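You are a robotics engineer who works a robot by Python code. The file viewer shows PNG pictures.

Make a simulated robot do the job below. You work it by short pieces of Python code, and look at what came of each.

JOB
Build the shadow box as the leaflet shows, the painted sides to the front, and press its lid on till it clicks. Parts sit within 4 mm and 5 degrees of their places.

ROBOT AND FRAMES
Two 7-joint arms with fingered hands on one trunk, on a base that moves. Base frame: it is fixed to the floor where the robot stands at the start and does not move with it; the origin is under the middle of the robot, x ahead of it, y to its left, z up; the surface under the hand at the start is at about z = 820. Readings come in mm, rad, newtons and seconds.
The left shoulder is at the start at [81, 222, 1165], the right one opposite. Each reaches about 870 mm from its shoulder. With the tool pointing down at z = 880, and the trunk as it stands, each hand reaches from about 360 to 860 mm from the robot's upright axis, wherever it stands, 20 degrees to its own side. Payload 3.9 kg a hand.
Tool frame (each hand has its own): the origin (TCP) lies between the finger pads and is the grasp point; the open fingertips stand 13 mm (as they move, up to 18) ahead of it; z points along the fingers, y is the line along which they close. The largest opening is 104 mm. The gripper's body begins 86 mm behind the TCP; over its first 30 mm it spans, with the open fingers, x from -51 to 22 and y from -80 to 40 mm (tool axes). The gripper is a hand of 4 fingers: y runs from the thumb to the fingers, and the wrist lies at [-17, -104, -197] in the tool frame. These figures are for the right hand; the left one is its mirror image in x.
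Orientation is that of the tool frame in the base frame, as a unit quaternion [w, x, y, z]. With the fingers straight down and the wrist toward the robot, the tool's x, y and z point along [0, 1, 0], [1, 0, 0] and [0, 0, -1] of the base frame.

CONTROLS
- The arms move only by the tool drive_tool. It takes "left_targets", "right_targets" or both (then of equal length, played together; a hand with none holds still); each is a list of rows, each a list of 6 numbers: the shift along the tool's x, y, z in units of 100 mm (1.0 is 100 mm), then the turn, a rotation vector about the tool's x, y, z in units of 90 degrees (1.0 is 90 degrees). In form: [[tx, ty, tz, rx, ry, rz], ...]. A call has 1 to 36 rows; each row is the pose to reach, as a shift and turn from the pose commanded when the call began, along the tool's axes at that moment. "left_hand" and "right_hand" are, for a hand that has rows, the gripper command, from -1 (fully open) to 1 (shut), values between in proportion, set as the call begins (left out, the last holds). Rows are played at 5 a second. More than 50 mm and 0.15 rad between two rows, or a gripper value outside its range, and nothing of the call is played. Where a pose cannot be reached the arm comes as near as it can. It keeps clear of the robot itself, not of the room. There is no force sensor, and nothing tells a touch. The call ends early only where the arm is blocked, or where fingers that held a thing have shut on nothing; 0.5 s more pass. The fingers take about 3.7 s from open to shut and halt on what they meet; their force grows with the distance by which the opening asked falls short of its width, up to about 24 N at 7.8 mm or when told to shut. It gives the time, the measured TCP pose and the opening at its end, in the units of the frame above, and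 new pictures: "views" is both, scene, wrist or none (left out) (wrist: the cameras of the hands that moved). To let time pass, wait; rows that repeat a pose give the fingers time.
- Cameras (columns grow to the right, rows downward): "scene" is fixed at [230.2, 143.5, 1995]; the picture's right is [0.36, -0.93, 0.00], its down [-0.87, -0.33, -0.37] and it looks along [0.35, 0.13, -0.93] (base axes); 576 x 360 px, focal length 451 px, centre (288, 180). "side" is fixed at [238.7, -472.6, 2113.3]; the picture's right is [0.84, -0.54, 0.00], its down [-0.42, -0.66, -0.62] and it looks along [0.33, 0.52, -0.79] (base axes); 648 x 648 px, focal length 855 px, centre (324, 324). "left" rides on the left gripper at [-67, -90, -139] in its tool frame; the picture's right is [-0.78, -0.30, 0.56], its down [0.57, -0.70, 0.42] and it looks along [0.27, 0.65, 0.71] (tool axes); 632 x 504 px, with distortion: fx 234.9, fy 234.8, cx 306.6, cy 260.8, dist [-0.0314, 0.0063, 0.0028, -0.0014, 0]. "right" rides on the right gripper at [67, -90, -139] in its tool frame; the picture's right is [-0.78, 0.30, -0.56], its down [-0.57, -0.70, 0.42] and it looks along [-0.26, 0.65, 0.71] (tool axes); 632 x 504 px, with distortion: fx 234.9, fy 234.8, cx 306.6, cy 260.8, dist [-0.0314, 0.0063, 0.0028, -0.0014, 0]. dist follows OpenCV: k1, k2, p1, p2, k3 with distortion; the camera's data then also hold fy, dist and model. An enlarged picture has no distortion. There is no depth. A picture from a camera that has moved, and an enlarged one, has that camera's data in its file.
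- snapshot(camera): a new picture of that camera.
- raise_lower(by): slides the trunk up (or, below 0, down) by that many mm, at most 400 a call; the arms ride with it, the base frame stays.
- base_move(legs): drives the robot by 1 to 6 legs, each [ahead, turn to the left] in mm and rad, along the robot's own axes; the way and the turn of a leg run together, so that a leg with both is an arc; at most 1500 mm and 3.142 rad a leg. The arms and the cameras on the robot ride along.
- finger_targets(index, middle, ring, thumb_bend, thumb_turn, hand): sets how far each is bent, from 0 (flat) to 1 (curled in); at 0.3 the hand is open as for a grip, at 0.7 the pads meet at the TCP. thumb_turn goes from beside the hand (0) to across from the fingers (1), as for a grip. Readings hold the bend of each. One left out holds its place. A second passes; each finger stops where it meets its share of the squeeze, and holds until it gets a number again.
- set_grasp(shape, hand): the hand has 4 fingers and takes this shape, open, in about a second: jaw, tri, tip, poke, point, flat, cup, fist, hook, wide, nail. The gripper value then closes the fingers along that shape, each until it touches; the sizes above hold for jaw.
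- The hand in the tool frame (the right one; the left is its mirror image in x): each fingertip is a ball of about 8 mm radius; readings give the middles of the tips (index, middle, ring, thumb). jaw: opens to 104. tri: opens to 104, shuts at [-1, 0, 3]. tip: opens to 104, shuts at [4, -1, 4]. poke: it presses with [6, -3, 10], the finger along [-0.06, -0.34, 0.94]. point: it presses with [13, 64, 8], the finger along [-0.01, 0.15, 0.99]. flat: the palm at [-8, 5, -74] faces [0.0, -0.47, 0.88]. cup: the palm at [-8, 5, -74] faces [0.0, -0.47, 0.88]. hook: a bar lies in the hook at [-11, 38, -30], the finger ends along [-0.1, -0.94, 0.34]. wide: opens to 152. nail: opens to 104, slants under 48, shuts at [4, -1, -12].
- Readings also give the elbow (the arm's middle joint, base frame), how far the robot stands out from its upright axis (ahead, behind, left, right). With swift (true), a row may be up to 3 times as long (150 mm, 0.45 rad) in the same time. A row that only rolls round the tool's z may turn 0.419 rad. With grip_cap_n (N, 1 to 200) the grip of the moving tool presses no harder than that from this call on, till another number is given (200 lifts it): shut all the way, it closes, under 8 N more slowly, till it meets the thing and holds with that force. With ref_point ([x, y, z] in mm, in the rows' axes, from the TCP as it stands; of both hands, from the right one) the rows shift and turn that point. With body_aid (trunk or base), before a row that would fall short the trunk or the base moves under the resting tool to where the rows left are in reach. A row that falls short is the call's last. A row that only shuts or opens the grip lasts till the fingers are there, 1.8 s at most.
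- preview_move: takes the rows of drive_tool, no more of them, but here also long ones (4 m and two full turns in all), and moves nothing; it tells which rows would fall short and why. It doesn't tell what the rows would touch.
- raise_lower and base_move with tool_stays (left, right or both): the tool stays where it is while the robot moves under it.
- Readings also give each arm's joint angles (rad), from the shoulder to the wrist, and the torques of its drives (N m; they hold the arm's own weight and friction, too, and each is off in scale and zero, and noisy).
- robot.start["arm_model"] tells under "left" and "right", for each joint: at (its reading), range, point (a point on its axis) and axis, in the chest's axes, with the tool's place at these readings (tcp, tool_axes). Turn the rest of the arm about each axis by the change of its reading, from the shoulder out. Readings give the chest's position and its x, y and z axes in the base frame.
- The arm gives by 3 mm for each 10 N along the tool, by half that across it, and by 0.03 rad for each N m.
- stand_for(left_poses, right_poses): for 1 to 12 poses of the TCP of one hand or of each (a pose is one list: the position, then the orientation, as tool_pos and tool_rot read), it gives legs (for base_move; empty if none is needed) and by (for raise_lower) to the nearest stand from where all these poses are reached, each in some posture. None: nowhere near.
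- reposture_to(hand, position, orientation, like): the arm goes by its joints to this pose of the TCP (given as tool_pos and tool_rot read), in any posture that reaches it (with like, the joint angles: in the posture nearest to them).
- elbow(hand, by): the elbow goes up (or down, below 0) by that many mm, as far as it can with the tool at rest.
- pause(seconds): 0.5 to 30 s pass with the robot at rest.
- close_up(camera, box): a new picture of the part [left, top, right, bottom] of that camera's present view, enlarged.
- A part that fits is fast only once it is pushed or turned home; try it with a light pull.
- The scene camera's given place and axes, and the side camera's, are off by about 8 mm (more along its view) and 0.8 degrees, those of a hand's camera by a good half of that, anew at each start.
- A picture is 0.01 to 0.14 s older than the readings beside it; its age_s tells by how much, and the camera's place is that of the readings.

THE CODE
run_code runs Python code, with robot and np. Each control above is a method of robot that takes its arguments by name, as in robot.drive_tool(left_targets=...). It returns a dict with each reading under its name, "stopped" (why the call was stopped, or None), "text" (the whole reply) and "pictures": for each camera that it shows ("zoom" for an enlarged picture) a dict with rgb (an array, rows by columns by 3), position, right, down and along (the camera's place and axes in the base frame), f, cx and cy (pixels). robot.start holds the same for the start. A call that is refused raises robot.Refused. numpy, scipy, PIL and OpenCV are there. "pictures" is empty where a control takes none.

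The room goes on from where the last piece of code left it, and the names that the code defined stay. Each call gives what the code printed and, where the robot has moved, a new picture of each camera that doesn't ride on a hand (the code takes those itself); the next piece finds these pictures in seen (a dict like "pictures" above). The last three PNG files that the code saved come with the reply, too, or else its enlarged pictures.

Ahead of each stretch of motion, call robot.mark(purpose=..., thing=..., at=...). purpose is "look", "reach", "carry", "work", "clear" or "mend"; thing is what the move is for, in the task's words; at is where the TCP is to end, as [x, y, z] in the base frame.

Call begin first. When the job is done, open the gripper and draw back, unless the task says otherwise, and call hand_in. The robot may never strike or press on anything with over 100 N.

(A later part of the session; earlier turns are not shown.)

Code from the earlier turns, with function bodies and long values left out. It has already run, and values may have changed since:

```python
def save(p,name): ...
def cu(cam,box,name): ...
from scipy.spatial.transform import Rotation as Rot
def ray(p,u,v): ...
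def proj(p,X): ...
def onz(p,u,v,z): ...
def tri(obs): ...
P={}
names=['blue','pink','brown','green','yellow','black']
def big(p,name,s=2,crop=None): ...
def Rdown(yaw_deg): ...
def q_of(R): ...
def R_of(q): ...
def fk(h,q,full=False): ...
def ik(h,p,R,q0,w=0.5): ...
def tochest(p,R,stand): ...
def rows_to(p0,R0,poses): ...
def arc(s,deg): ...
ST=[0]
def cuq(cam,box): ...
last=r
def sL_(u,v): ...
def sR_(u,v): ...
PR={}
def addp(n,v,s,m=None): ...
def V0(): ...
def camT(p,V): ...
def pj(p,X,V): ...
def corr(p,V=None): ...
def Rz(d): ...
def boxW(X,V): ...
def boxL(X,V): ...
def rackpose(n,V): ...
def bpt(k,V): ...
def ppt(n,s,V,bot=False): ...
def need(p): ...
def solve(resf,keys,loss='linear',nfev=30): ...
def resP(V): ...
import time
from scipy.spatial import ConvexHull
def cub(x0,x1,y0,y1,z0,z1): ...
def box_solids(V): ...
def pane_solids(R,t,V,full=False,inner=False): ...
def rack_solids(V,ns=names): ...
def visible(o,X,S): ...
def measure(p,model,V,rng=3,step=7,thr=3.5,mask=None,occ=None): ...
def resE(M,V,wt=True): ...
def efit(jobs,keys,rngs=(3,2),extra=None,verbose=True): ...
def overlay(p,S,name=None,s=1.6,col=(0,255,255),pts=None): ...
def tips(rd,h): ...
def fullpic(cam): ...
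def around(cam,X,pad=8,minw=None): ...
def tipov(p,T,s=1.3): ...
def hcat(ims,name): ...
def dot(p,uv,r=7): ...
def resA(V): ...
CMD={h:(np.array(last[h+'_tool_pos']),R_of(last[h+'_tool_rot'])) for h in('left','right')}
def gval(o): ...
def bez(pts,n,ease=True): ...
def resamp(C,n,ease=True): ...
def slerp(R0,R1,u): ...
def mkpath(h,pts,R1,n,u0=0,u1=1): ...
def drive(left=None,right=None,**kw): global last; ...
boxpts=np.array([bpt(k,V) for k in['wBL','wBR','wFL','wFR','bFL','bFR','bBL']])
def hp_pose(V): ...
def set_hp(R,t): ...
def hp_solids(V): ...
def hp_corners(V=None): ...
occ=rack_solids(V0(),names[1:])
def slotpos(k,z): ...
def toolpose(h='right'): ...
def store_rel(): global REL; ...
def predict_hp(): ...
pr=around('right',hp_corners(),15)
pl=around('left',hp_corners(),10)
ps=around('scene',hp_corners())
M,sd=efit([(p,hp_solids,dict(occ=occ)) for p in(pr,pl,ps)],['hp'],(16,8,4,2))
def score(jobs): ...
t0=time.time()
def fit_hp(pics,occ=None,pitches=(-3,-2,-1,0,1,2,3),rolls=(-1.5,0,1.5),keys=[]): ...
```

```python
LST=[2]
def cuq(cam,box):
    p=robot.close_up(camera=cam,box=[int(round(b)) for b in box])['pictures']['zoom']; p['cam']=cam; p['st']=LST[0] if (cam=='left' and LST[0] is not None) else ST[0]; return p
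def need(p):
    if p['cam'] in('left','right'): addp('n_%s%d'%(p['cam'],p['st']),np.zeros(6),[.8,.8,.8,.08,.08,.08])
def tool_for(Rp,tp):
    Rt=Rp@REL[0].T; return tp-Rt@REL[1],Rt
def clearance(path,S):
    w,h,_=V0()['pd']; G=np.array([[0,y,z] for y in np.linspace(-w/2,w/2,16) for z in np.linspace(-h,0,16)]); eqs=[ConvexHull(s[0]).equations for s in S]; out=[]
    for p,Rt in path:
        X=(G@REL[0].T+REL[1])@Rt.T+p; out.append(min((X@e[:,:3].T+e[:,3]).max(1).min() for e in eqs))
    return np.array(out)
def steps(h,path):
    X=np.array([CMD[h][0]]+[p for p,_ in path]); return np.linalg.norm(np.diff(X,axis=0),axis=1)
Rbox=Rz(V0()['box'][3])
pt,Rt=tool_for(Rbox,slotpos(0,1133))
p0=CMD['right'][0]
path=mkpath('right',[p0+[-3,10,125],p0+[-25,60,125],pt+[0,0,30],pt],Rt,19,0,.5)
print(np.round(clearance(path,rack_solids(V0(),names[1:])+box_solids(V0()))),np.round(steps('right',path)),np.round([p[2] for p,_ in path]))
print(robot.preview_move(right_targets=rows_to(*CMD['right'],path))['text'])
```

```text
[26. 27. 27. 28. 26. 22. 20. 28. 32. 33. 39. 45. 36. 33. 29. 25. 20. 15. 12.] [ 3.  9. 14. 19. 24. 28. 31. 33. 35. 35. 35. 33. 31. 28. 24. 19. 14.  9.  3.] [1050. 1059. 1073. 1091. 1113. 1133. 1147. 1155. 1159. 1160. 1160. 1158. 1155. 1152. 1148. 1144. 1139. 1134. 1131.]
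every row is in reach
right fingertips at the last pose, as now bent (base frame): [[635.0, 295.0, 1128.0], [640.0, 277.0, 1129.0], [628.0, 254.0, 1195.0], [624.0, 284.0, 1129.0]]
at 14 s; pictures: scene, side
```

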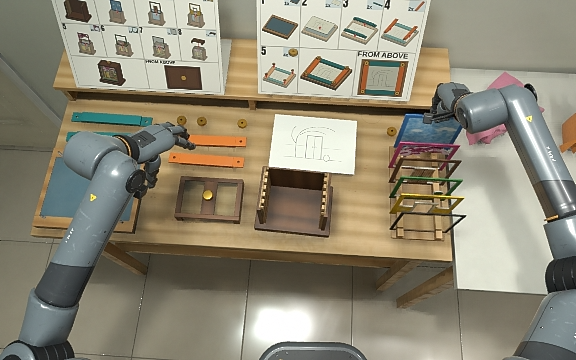

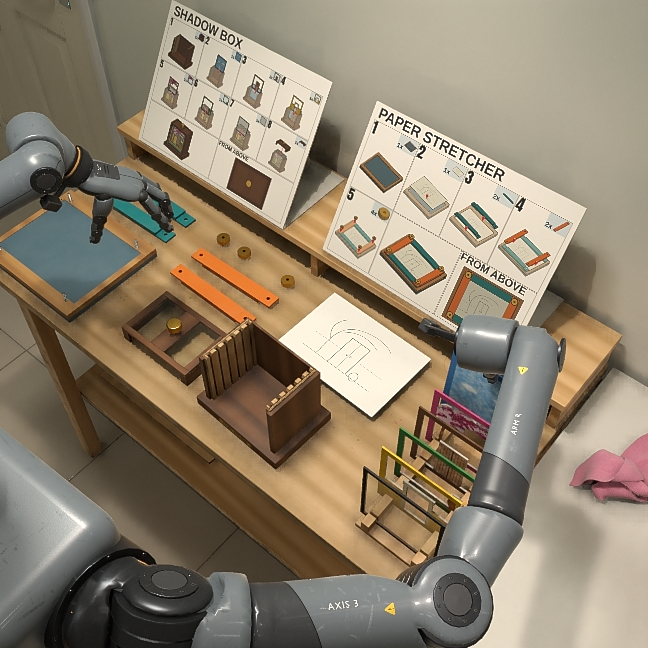

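```python
r=drive(right=path)
placed=[]
def placed_solids(V):
    S=[]
    for k in range(len(placed)): S+=pane_solids(Rz(V['box'][3]),boxW([(2.5-k)*V['bd'][7],0,V['pd'][1]-V['bd'][3]],V),V,full=True)
    return S
def look_hp(k,pitches=(-2,-1,0,1,2),rolls=(-1,0,1),cams=('right','left','side','scene')):
    global PICS
    predict_hp(); V=V0(); X=np.r_[hp_corners(),boxpts[:4]]
    PICS=[around(c,X,8) for c in cams]
    occ=hp_solids(V)+placed_solids(V)
    efit([(PICS[0],box_solids,dict(occ=occ))],['n_right%d'%ST[0]],(5,3,1.5))
    Mb,_=efit([(p,box_solids,dict(occ=occ)) for p in PICS],['n_right%d'%ST[0]],(2,))
    print('cam noise',PR['n_right%d'%ST[0]][0])
    fit_hp(PICS,box_solids(V)+placed_solids(V),pitches,rolls); store_rel(); V=V0()
    print('corners in slot frame (TL,TR,BL,BR)\n',boxL(hp_corners(),V)-[(2.5-k)*V['bd'][7],0,0])
    S=hp_solids(V)+box_solids(V)+placed_solids(V)
    hcat([overlay(p,S,s=1.4) for p in PICS[:2]],'a.png'); hcat([overlay(p,S,s=1.2) for p in PICS[2:]],'b.png')
look_hp(0)
```

```text
right pos [633.0, 286.0, 1131.8] err [ 1.92 -1.49  0.48] rot err [-0.24  0.23 -0.06] open 0.0 
 tips [[7.9, 5.7, 3.8], [-10.8, 5.6, 3.6], [-29.9, -4.8, -65.4], [-0.4, -8.3, 2.1]] 
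 q [1.339, 0.482, -0.942, 1.522, -2.463, 1.616, -1.925] tq [15.89, 3.92, 9.71, 0.85, -0.23, -0.32, 0.03]
t 18.4 stopped None chest [97.0, 16.1, 1293.0]
[('right', 378, 0.23)]
[('right', 377, 0.23), ('left', 300, 0.16), ('side', 456, 0.11), ('scene', 329, 0.27)]
cam noise [ 0.63  1.04 -0.25 -0.05 -0.07 -0.05]
scores [(368, 0.3, -0.2), (361, 0.3, -0.2), (360, 0.3, -0.2), (358, 0.3, -0.2), (355, 0.3, -0.2), (341, 0.3, -0.2)]
[('right', 143, 0.44), ('left', 163, 0.3), ('side', 119, 0.28), ('scene', 71, 0.41)]
pane [ 631.73  286.99 1133.05   14.35    0.48   -0.29] sd [0.11 0.13 0.13 0.06 0.05 0.09]
in hand: top centre [-0.63  0.68 -1.68] ypr [ 0.38  5.85 -0.63]
corners in slot frame (TL,TR,BL,BR)
 [[  2.15  74.5  167.05]
 [  1.32 -74.95 167.82]
 [  0.89  73.75  18.03]
 [  0.06 -75.71  18.79]]
at 18 s; pictures: scene, side, a.png, b.png
```

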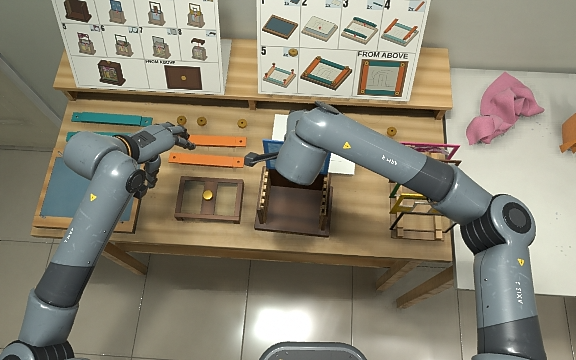

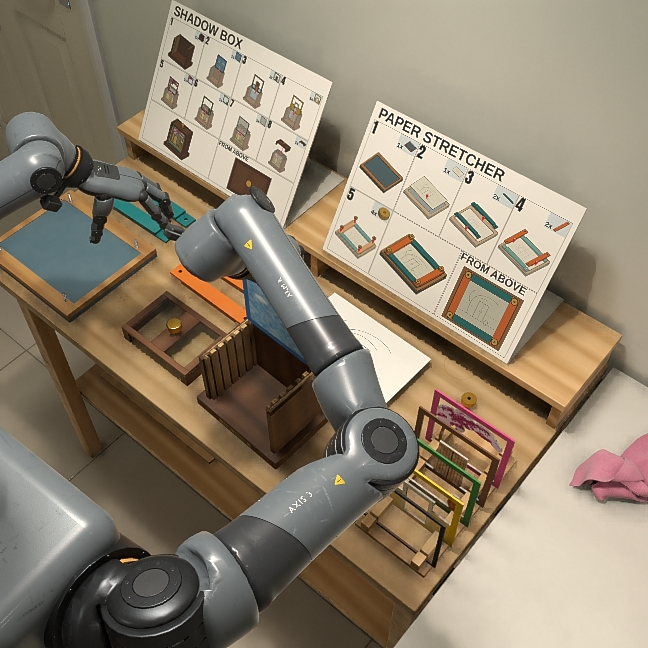

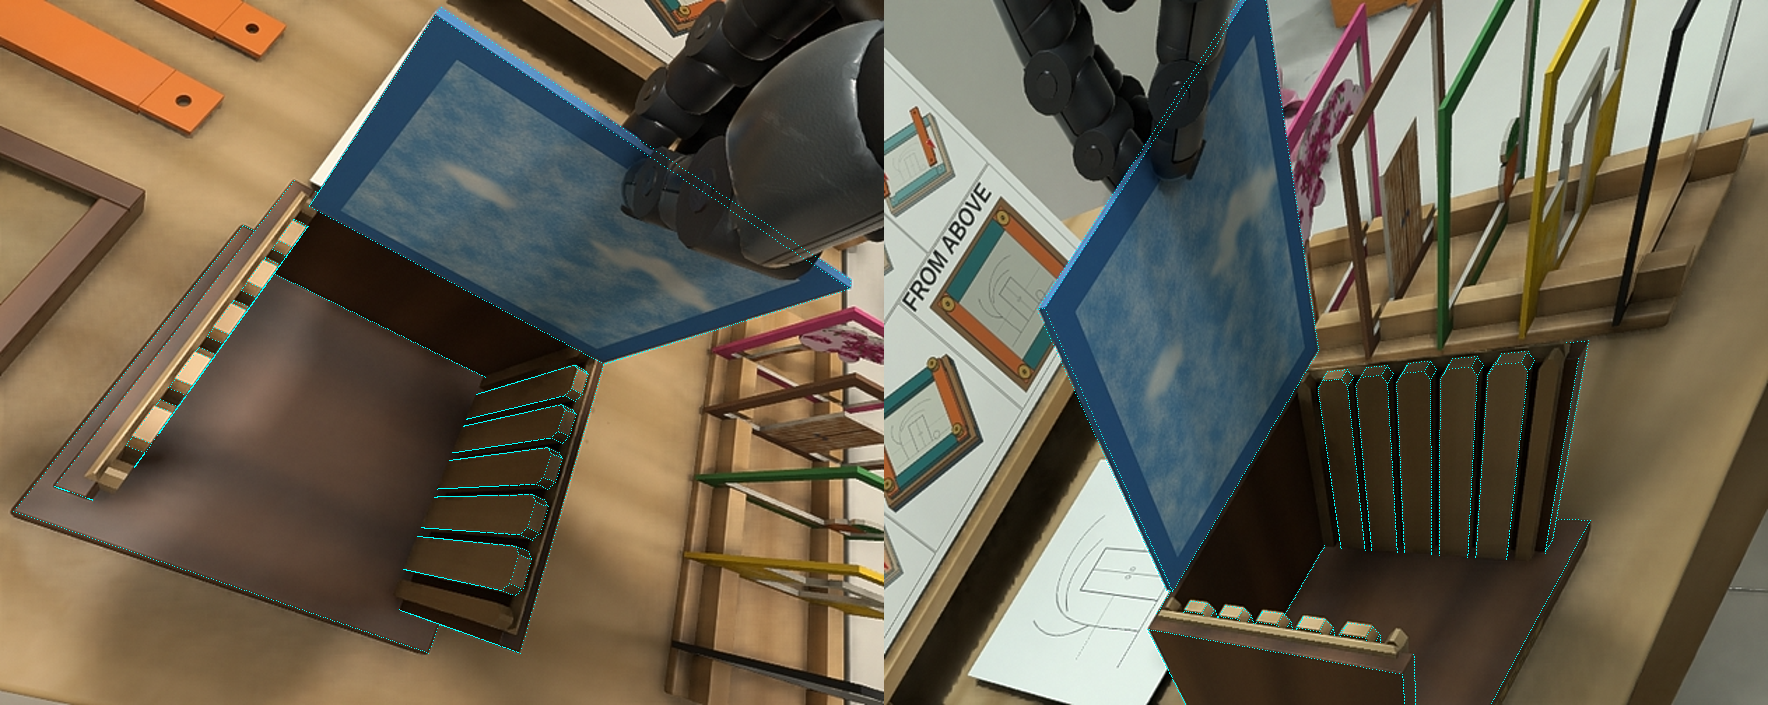

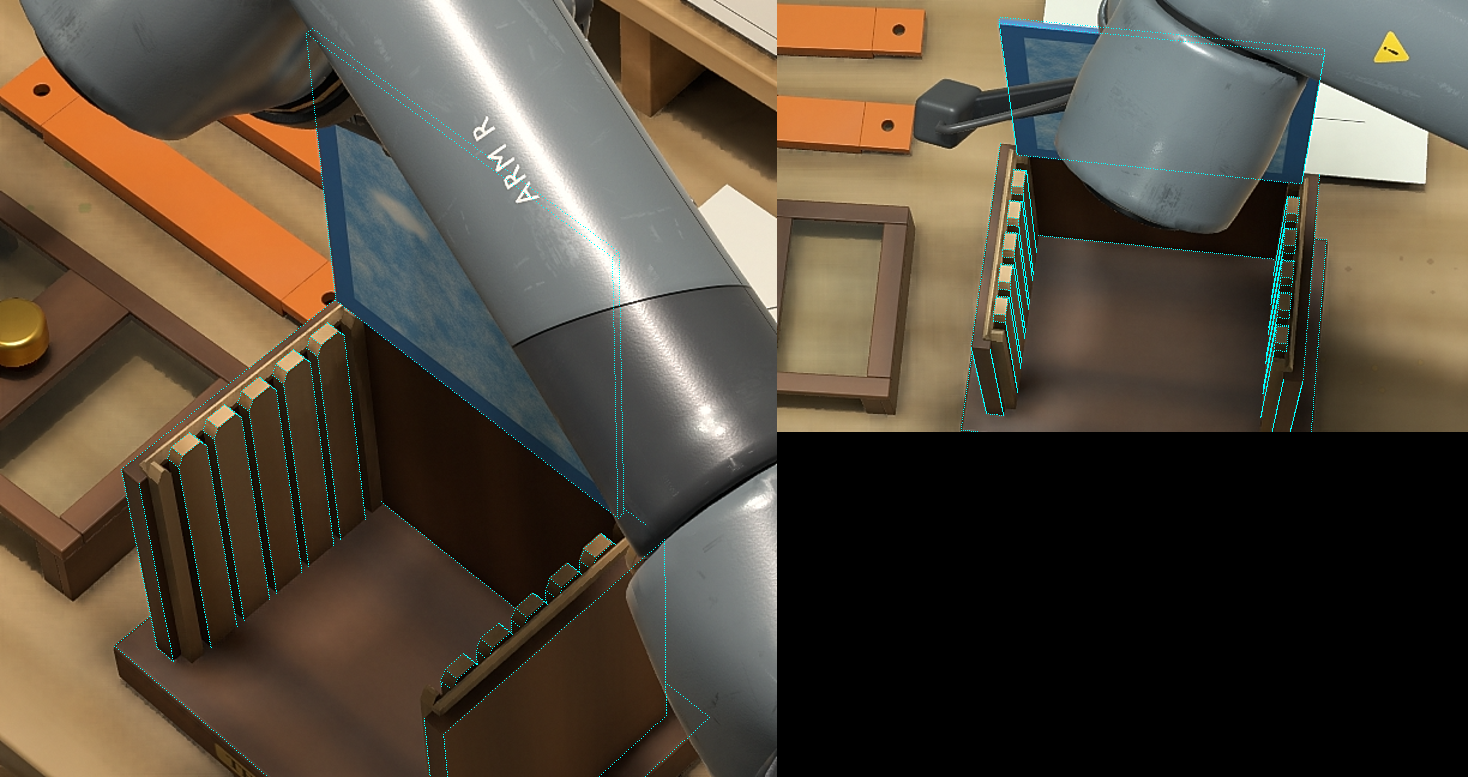

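```python
def ins_path(k,tops):
    out=[]; 
    for z in tops: out.append(tool_for(Rbox,slotpos(k,z)))
    return out
r=drive(right=ins_path(0,[1130,1126,1122,1118,1113,1106,1098,1092]))
look_hp(0,(0,),(0,))
```

```text
right pos [629.3, 287.1, 1091.8] err [-0.05 -0.17  1.53] rot err [-0.35  0.25 -0.44] open 0.0 
 tips [[7.9, 5.7, 3.8], [-10.8, 5.6, 3.6], [-29.9, -4.8, -65.4], [-0.4, -8.3, 2.1]] 
 q [1.29, 0.48, -1.002, 1.541, -2.51, 1.564, -1.873] tq [16.04, 3.94, 9.52, 0.92, -0.31, -0.25, 0.11]
t 20.3 stopped None chest [97.0, 16.3, 1293.0]
[('right', 417, 0.25)]
[('right', 437, 0.28), ('left', 363, 0.18), ('side', 490, 0.1), ('scene', 344, 0.32)]
cam noise [-0.03  0.92 -0.44 -0.08 -0.13 -0.03]
scores [(349, -0.3, 0.1)]
[('right', 130, 0.25), ('left', 133, 0.24), ('side', 112, 0.3), ('scene', 58, 0.75)]
pane [ 628.71  286.01 1092.93   14.76   -0.33    0.14] sd [0.11 0.13 0.15 0.06 0.04 0.1 ]
in hand: top centre [-1.03 -0.66 -2.76] ypr [ 0.47  5.52 -0.48]
corners in slot frame (TL,TR,BL,BR)
 [[ -1.55  74.32 127.5 ]
 [ -1.33 -75.13 127.14]
 [ -0.68  74.69 -21.53]
 [ -0.46 -74.77 -21.89]]
at 20 s; pictures: scene, side, a.png, b.png
```

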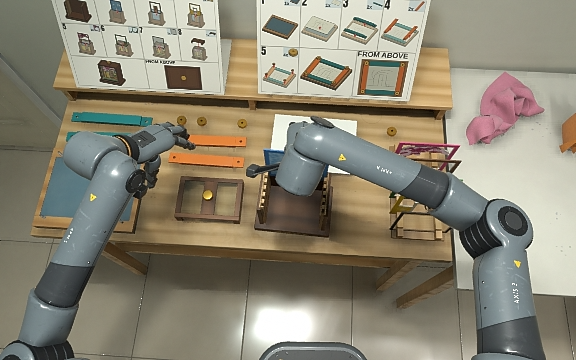

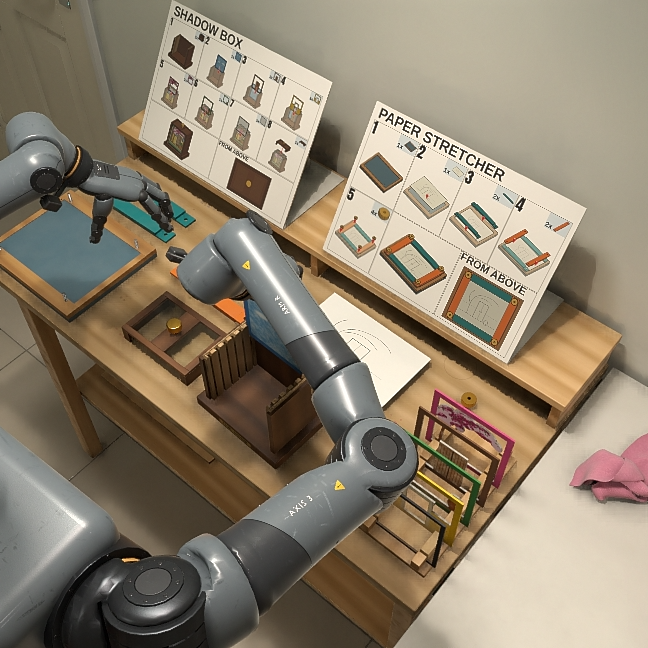

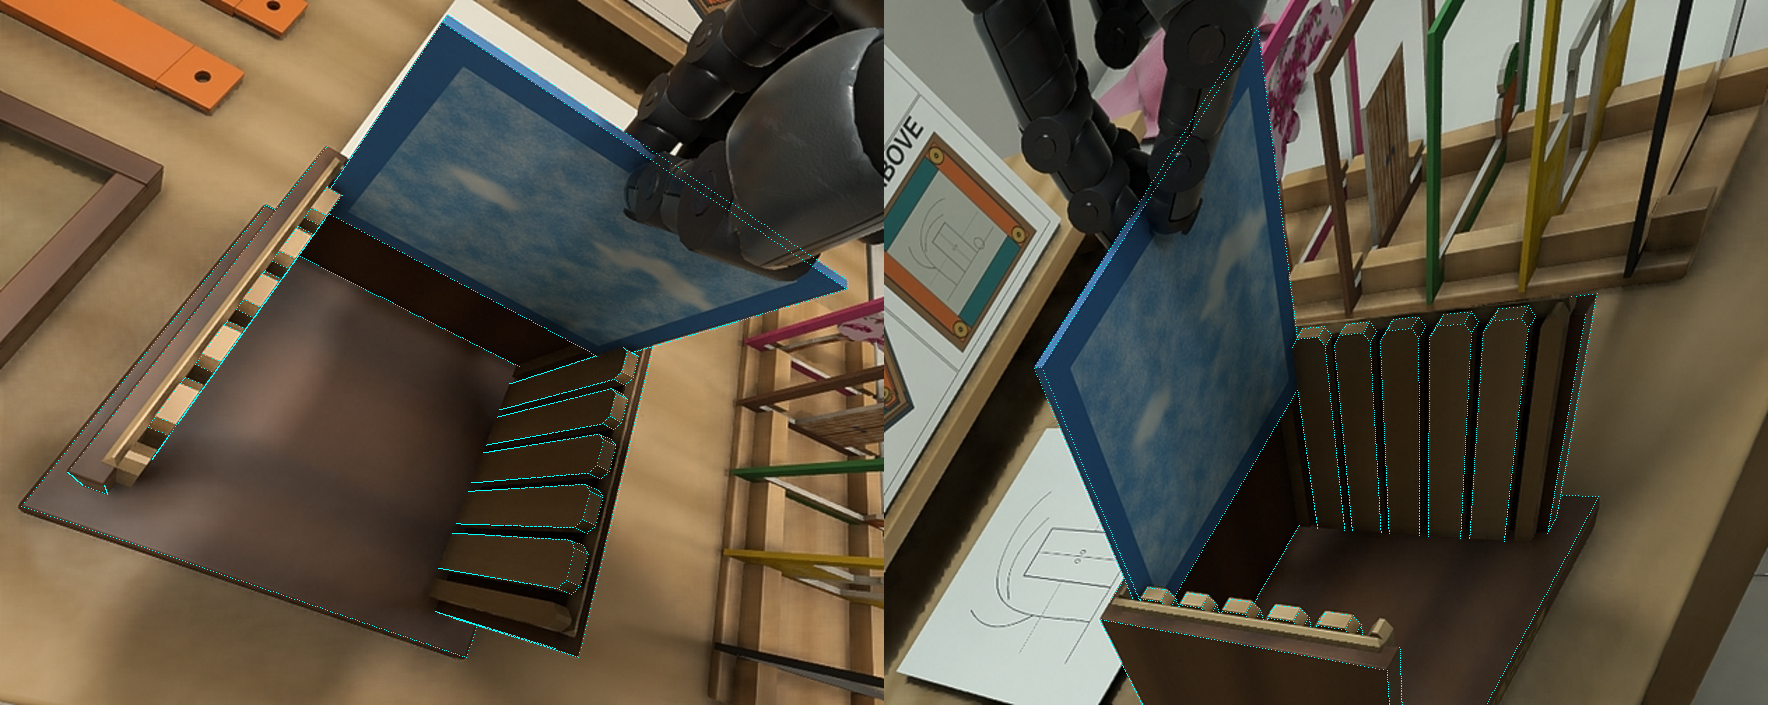

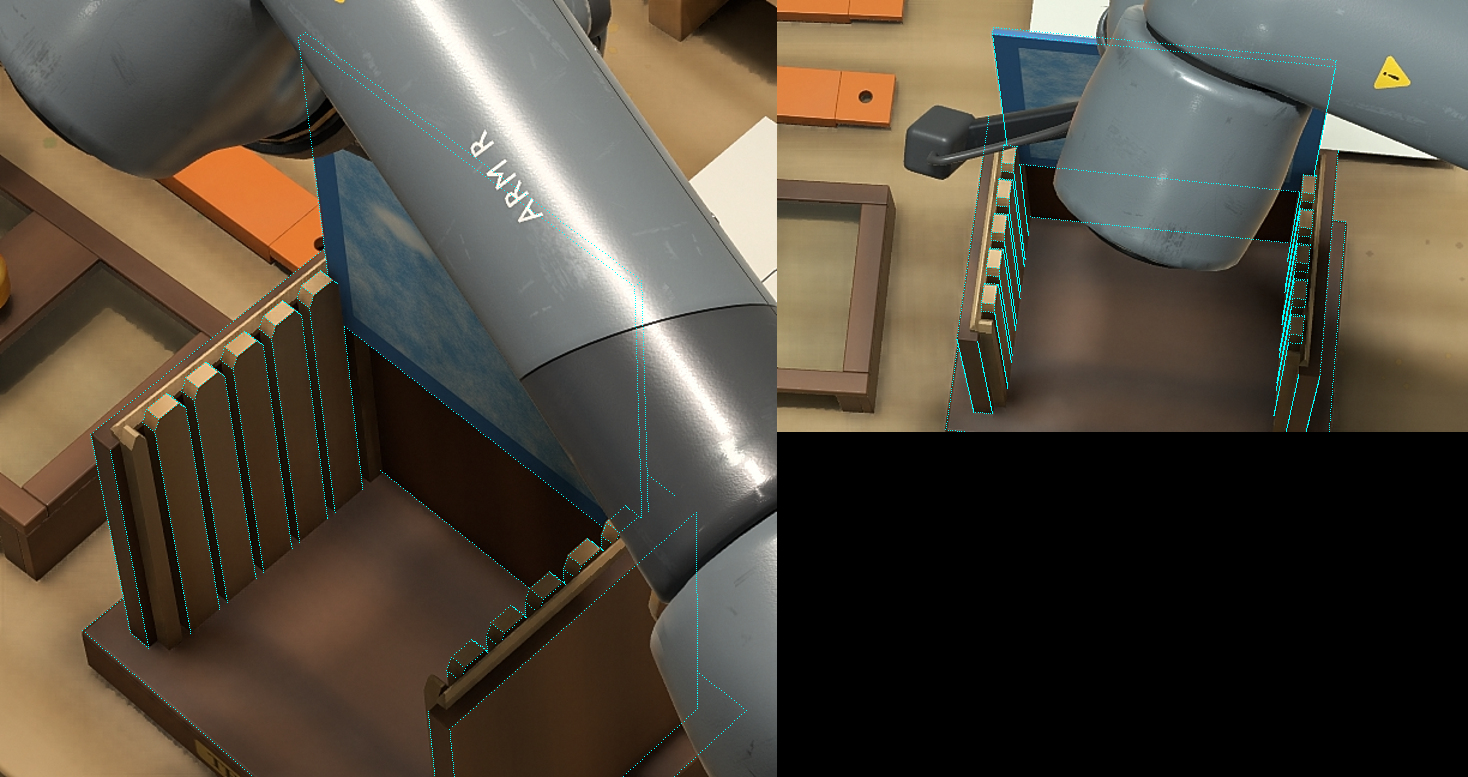

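```python
r=drive(right=ins_path(0,[1088,1079,1067,1053,1039,1025,1013,1004,998,995,993.5]))
look_hp(0,(0,),(0,))
```

```text
right pos [629.9, 287.9, 991.6] err [-0.73 -0.12  0.77] rot err [-0.13 -0.04 -0.36] open 0.0 
 tips [[7.9, 5.7, 3.8], [-10.8, 5.6, 3.6], [-29.9, -4.8, -65.4], [-0.4, -8.3, 2.1]] 
 q [1.215, 0.44, -1.162, 1.463, -2.592, 1.401, -1.768] tq [15.53, 3.01, 9.28, 1.38, -0.18, -0.13, 0.01]
t 22.8 stopped None chest [96.2, 16.8, 1292.2]
[('right', 478, 0.27)]
[('right', 484, 0.27), ('left', 560, 0.19), ('side', 480, 0.12), ('scene', 370, 0.35)]
cam noise [-1.71  0.6   0.35  0.04  0.13 -0.12]
scores [(240, -0.1, -0.1)]
[('right', 99, 0.35), ('left', 69, 0.4), ('side', 72, 0.25), ('scene', 55, 0.17)]
pane [629.54 287.27 994.06  14.97  -0.08  -0.06] sd [0.17 0.19 0.27 0.13 0.05 0.25]
in hand: top centre [-0.43 -0.92 -3.34] ypr [ 0.77  5.44 -0.51]
corners in slot frame (TL,TR,BL,BR)
 [[  -0.7    75.33   28.37]
 [   0.07  -74.13   28.53]
 [  -0.5    75.17 -120.66]
 [   0.27  -74.29 -120.5 ]]
at 23 s; pictures: scene, side, a.png, b.png
```

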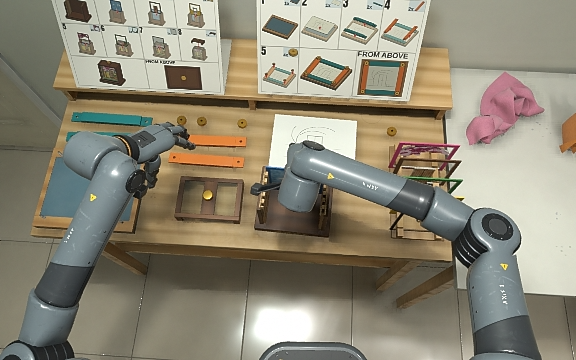

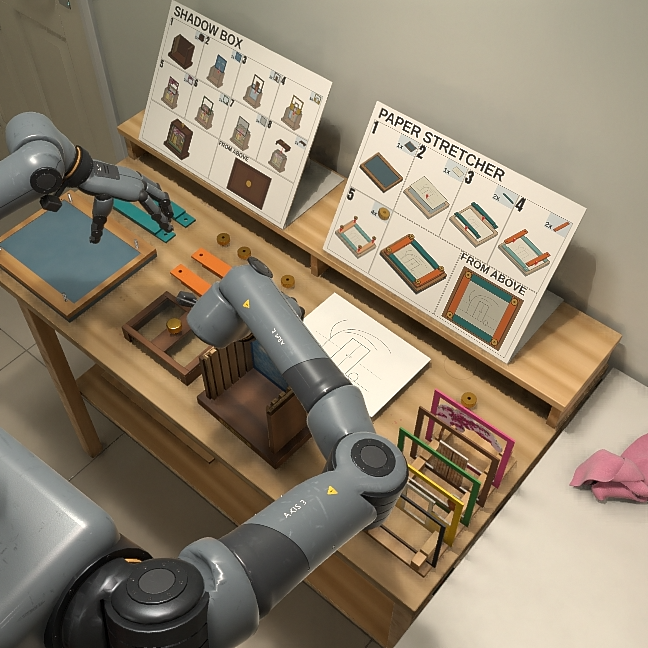

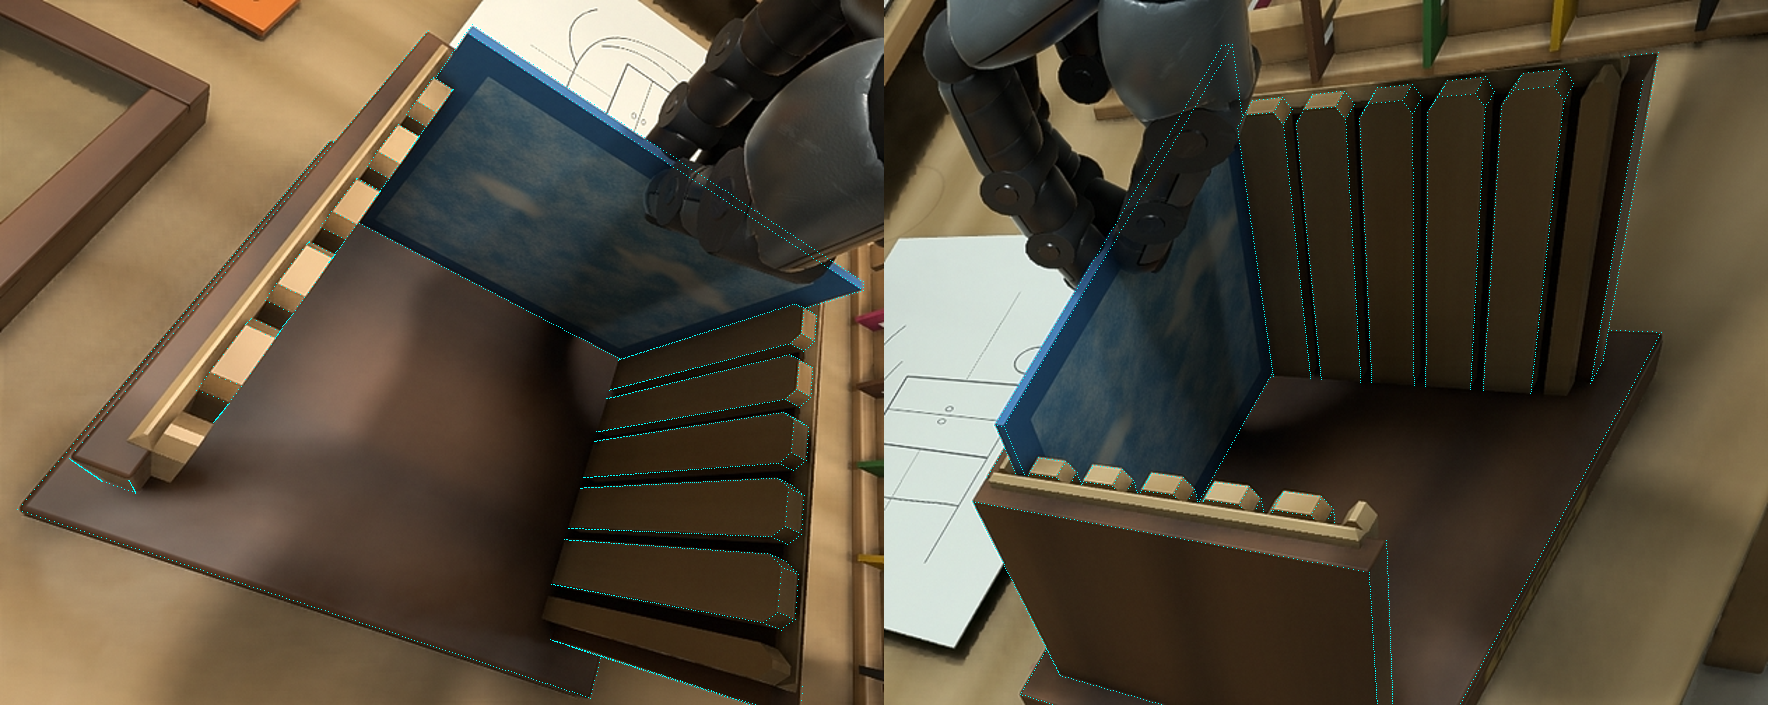

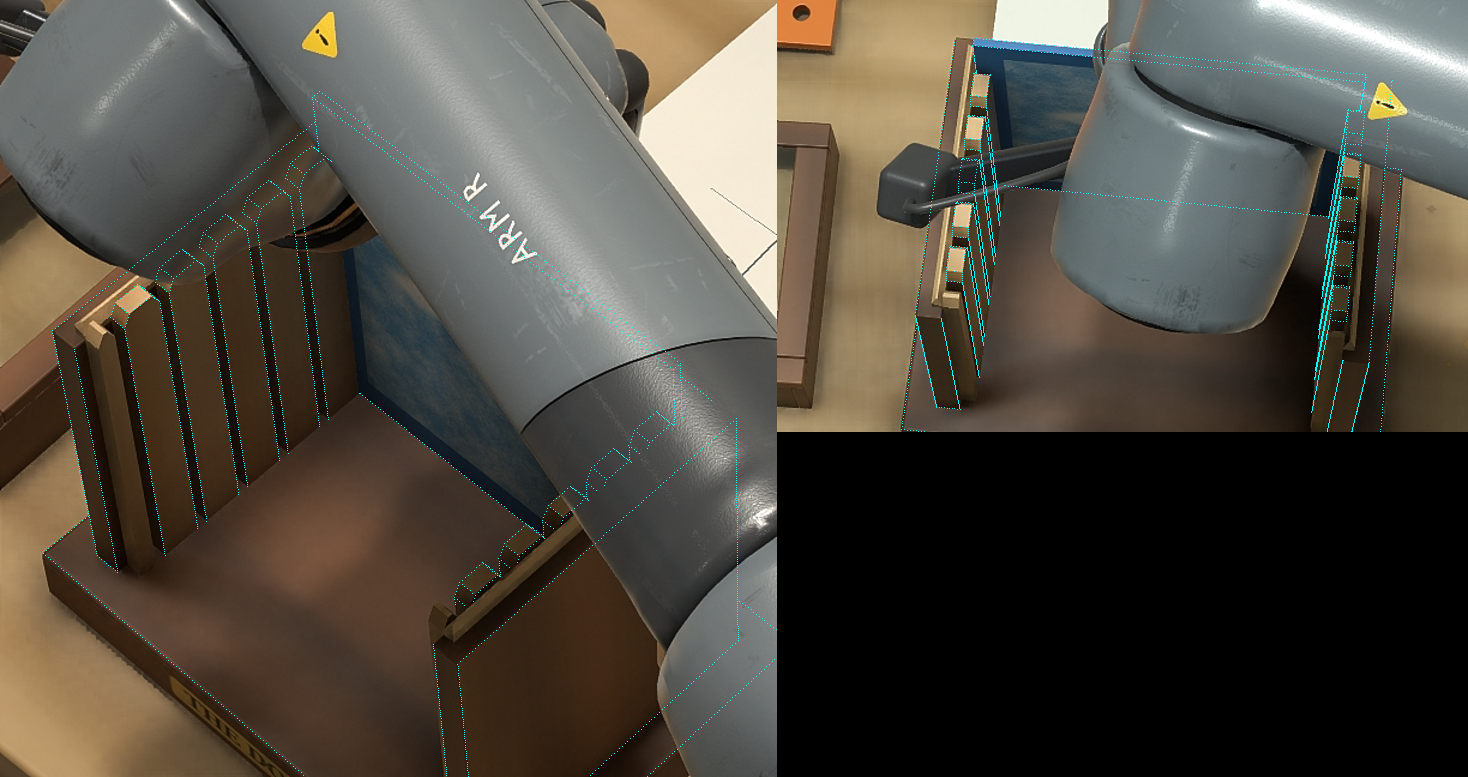

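```python
print(last['right_bend'])
robot.mark(purpose='clear',thing='blue sky pane',at=list(CMD['right'][0]+[0,0,40]))
r=drive(right=[CMD['right']],right_hand=gval(15)); print(r['right_bend'])
placed.append('blue')
REL0=(Rdown(0).T@Rot.from_euler('ZYX',[0.6,5.5,-0.4],degrees=True).as_matrix(),np.array([-0.7,-0.6,-2.6]))
def grasp_pose(n,back=0):
    global REL
    REL=REL0; V=V0(); R,t=rackpose(n,V); Rp=Rz(V['p_'+n][2]); return tool_for(Rp,t-Rp[:,0]*back)
def go_pick(n,label,back=0,rows=15):
    pg,Rg=grasp_pose(n,back); p0=CMD['right'][0]
    robot.mark(purpose='reach',thing=label,at=list(pg))
    top=max(p0[2],1000)+62
    path=mkpath('right',[[p0[0],p0[1],top-15],[p0[0],p0[1],top],[pg[0],pg[1],top],[pg[0],pg[1],top-20],pg+[0,0,24]],Rg,rows,.15,.85)
    print(np.round(steps('right',path)),np.round([p-p0 for p,_ in path[:5]]))
    return drive(right=path,right_hand=gval(15)),pg,Rg
r,pg,Rg=go_pick('brown','brown door pane',1.5)
def check_pick(n):
    V=V0(); rest=[m for m in names if m not in placed]; T=tips(last,'right')
    X=np.r_[T[[0,1,3]],[ppt(n,s,V,b) for s in(1,-1) for b in(0,1)]]
    ims=[]
    for c in('right','left'):
        p=around(c,X,10); im=overlay(p,rack_solids(V,rest),s=1.3); ims.append(im)
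    hcat(ims,'a.png'); R,t=rackpose(n,V); print('tips in pane frame',(T[[0,1,3]]-t)@Rz(17.4))
    S=box_solids(V)+placed_solids(V); X=np.r_[boxpts,boxpts[:4]+[0,0,30]]
    hcat([overlay(around(c,X,5),S,s=1.3) for c in('side','left')],'b.png')
check_pick('brown')
```

```text
[0.7, 0.71, 1.0, 0.7, 1.0]
right pos [629.9, 287.9, 991.8] err [-0.73 -0.12  0.97] rot err [-0.13 -0.04 -0.36] open 13.6 
 tips [[8.3, 15.0, 3.4], [-11.7, 15.2, 3.6], [-30.1, -7.4, -55.5], [-0.6, -16.2, 3.1]] 
 q [1.215, 0.44, -1.162, 1.463, -2.592, 1.401, -1.768] tq [15.59, 3.8, 9.47, 1.56, -0.24, -0.12, 0.07]
t 24.3 stopped None chest [96.1, 16.8, 1292.2]
[0.64, 0.64, 0.96, 0.65, 1.0]
[ 4. 13. 20. 27. 33. 37. 40. 41. 40. 37. 33. 27. 20. 12.  4.] [[  0.  -0.   4.]
 [  0.  -1.  17.]
 [  4.  -9.  35.]
 [ 15. -30.  48.]
 [ 29. -59.  55.]]
right pos [777.0, -13.1, 1001.3] err [-0.5  -2.71  0.08] rot err [ 0.03  0.19 -0.31] open 13.6 
 tips [[8.3, 15.0, 3.4], [-11.7, 15.2, 3.6], [-29.8, -6.8, -54.3], [-0.6, -16.2, 3.1]] 
 q [0.901, 1.285, -1.004, 1.667, -2.203, 0.86, -2.285] tq [13.56, 8.59, 10.16, 0.53, 0.3, -0.28, 0.08]
t 27.7 stopped None chest [96.2, 16.6, 1291.8]
tips in pane frame [[ 13.45   6.34  19.64]
 [ 13.34 -13.65  19.27]
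 [-17.78  -2.03  16.96]]
at 28 s; pictures: scene, side, a.png, b.png
```

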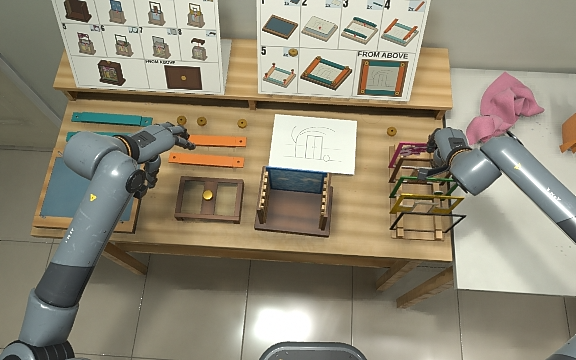

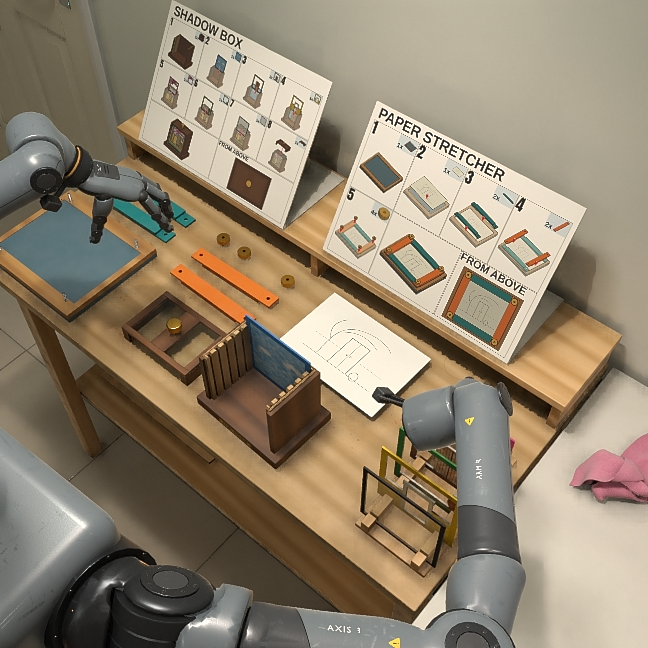

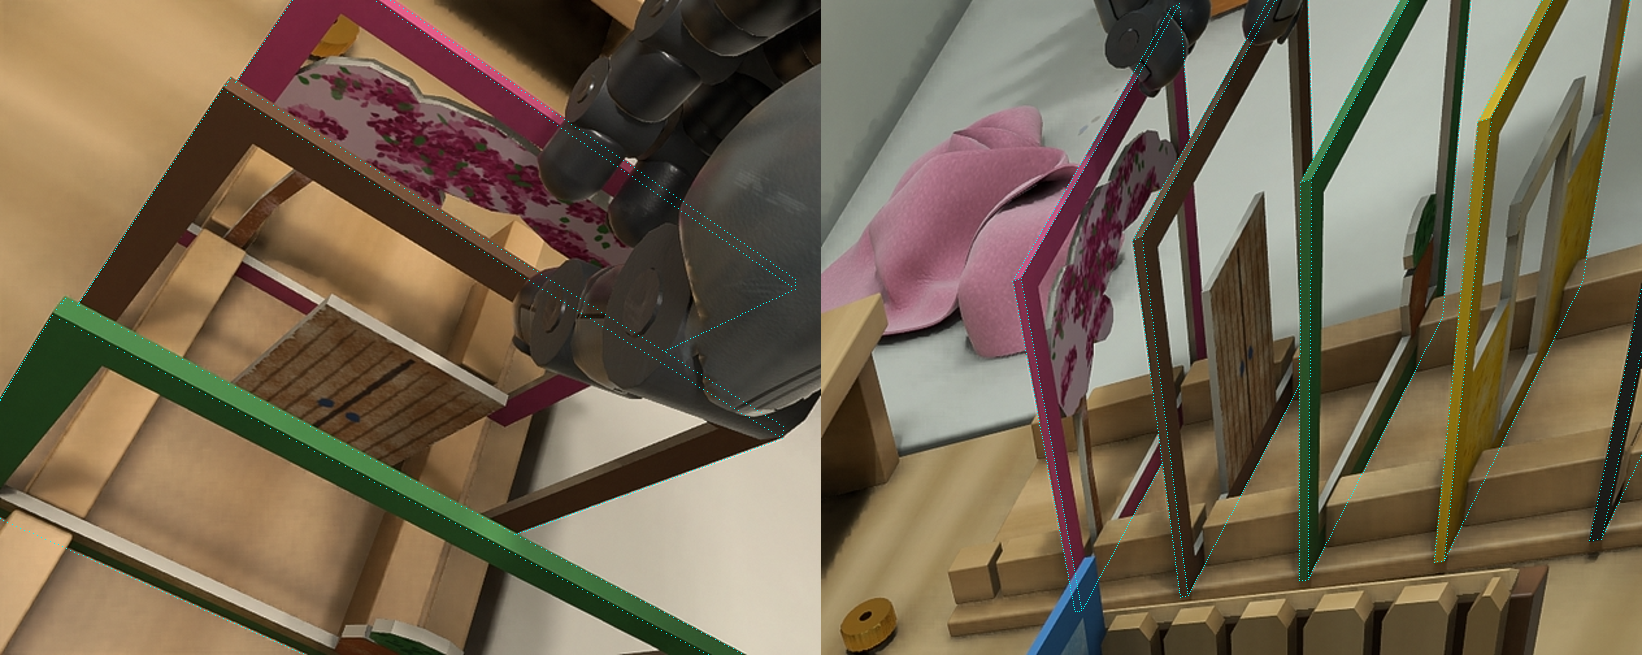

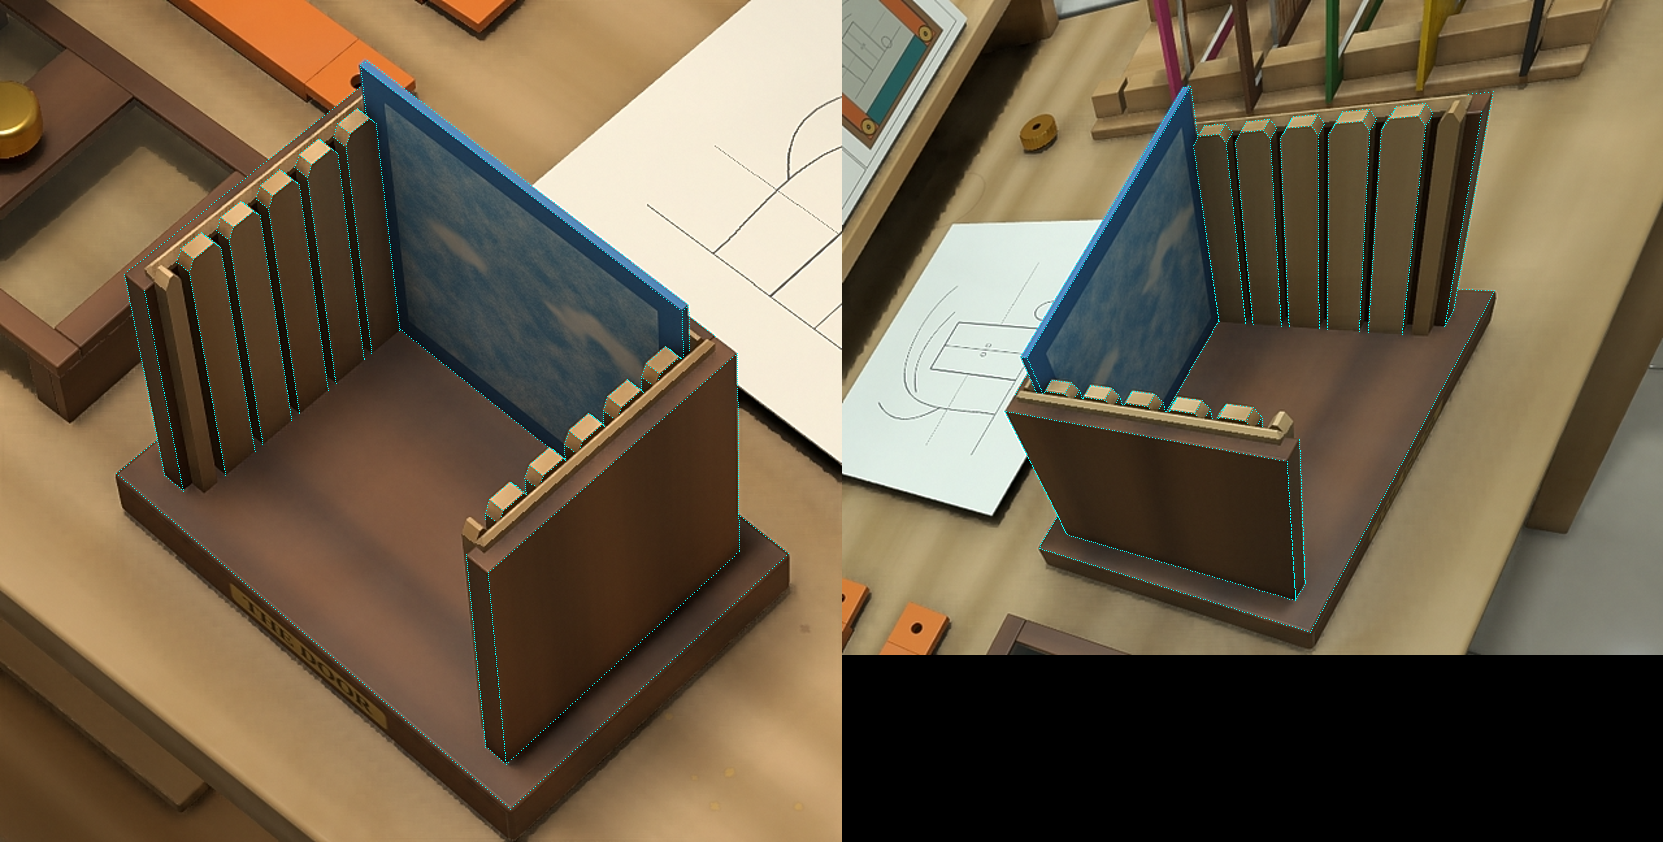

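```python
def pinch(n,pg,Rg,off=(0,0,0)):
    drive(right=mkpath('right',[pg+off],Rg,4))
    drive(right=[CMD['right']],right_hand=1)
    V=V0(); set_hp(*rackpose(n,V)); occ=rack_solids(V,[m for m in names if m not in placed+[n]])
    pics=[around(c,hp_corners(),12) for c in('right','left','scene')]
    fit_hp(pics,occ,(-1,0,1),(0,),keys=['n_right%d'%ST[0]]); store_rel()
    R,t=hp_pose(V0()); print('tips in pane frame',(tips(last,'right')[[0,1,3]]-t)@R)
    hcat([overlay(p,hp_solids(V0()),s=1.3) for p in pics[:2]],'a.png')
pinch('brown',pg,Rg,(0,1.2,0))
```

```text
right pos [775.0, -11.7, 977.6] err [-2.5  -2.51  0.38] rot err [ 0.03  0.19 -0.31] open 13.6 
 tips [[8.3, 15.0, 3.4], [-11.7, 15.2, 3.6], [-29.8, -6.8, -54.3], [-0.6, -16.2, 3.1]] 
 q [0.876, 1.25, -1.021, 1.644, -2.255, 0.831, -2.257] tq [13.16, 9.47, 10.49, 0.35, 0.27, -0.37, 0.13]
t 28.9 stopped None chest [96.2, 16.7, 1291.7]
right pos [775.0, -11.7, 978.0] err [-2.5  -2.51  0.78] rot err [ 0.03  0.19 -0.31] open 0.0 
 tips [[6.7, 7.2, 4.5], [-10.9, 7.7, 3.0], [-30.0, -7.0, -59.6], [-0.5, -7.5, 2.0]] 
 q [0.876, 1.251, -1.021, 1.644, -2.253, 0.829, -2.257] tq [13.61, 8.7, 9.99, 0.3, 0.29, -0.35, 0.13]
t 30.4 stopped None chest [96.1, 16.6, 1291.7]
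scores [(293, 2.0, -0.2), (292, 2.0, -0.2), (292, 2.0, -0.2)]
[('right', 143, 0.12), ('left', 155, 0.13), ('scene', 108, 0.14)]
pane [777.92 -11.38 980.47  17.17   2.06  -0.13] sd [0.15 0.14 0.22 0.06 0.07 0.09]
in hand: top centre [-2.19  0.09 -3.27] ypr [ 0.38  7.56 -0.55]
tips in pane frame [[  5.     7.21  -6.03]
 [  5.09 -10.41  -4.69]
 [ -9.98   0.18  -5.52]]
at 30 s; pictures: scene, side, a.png
```

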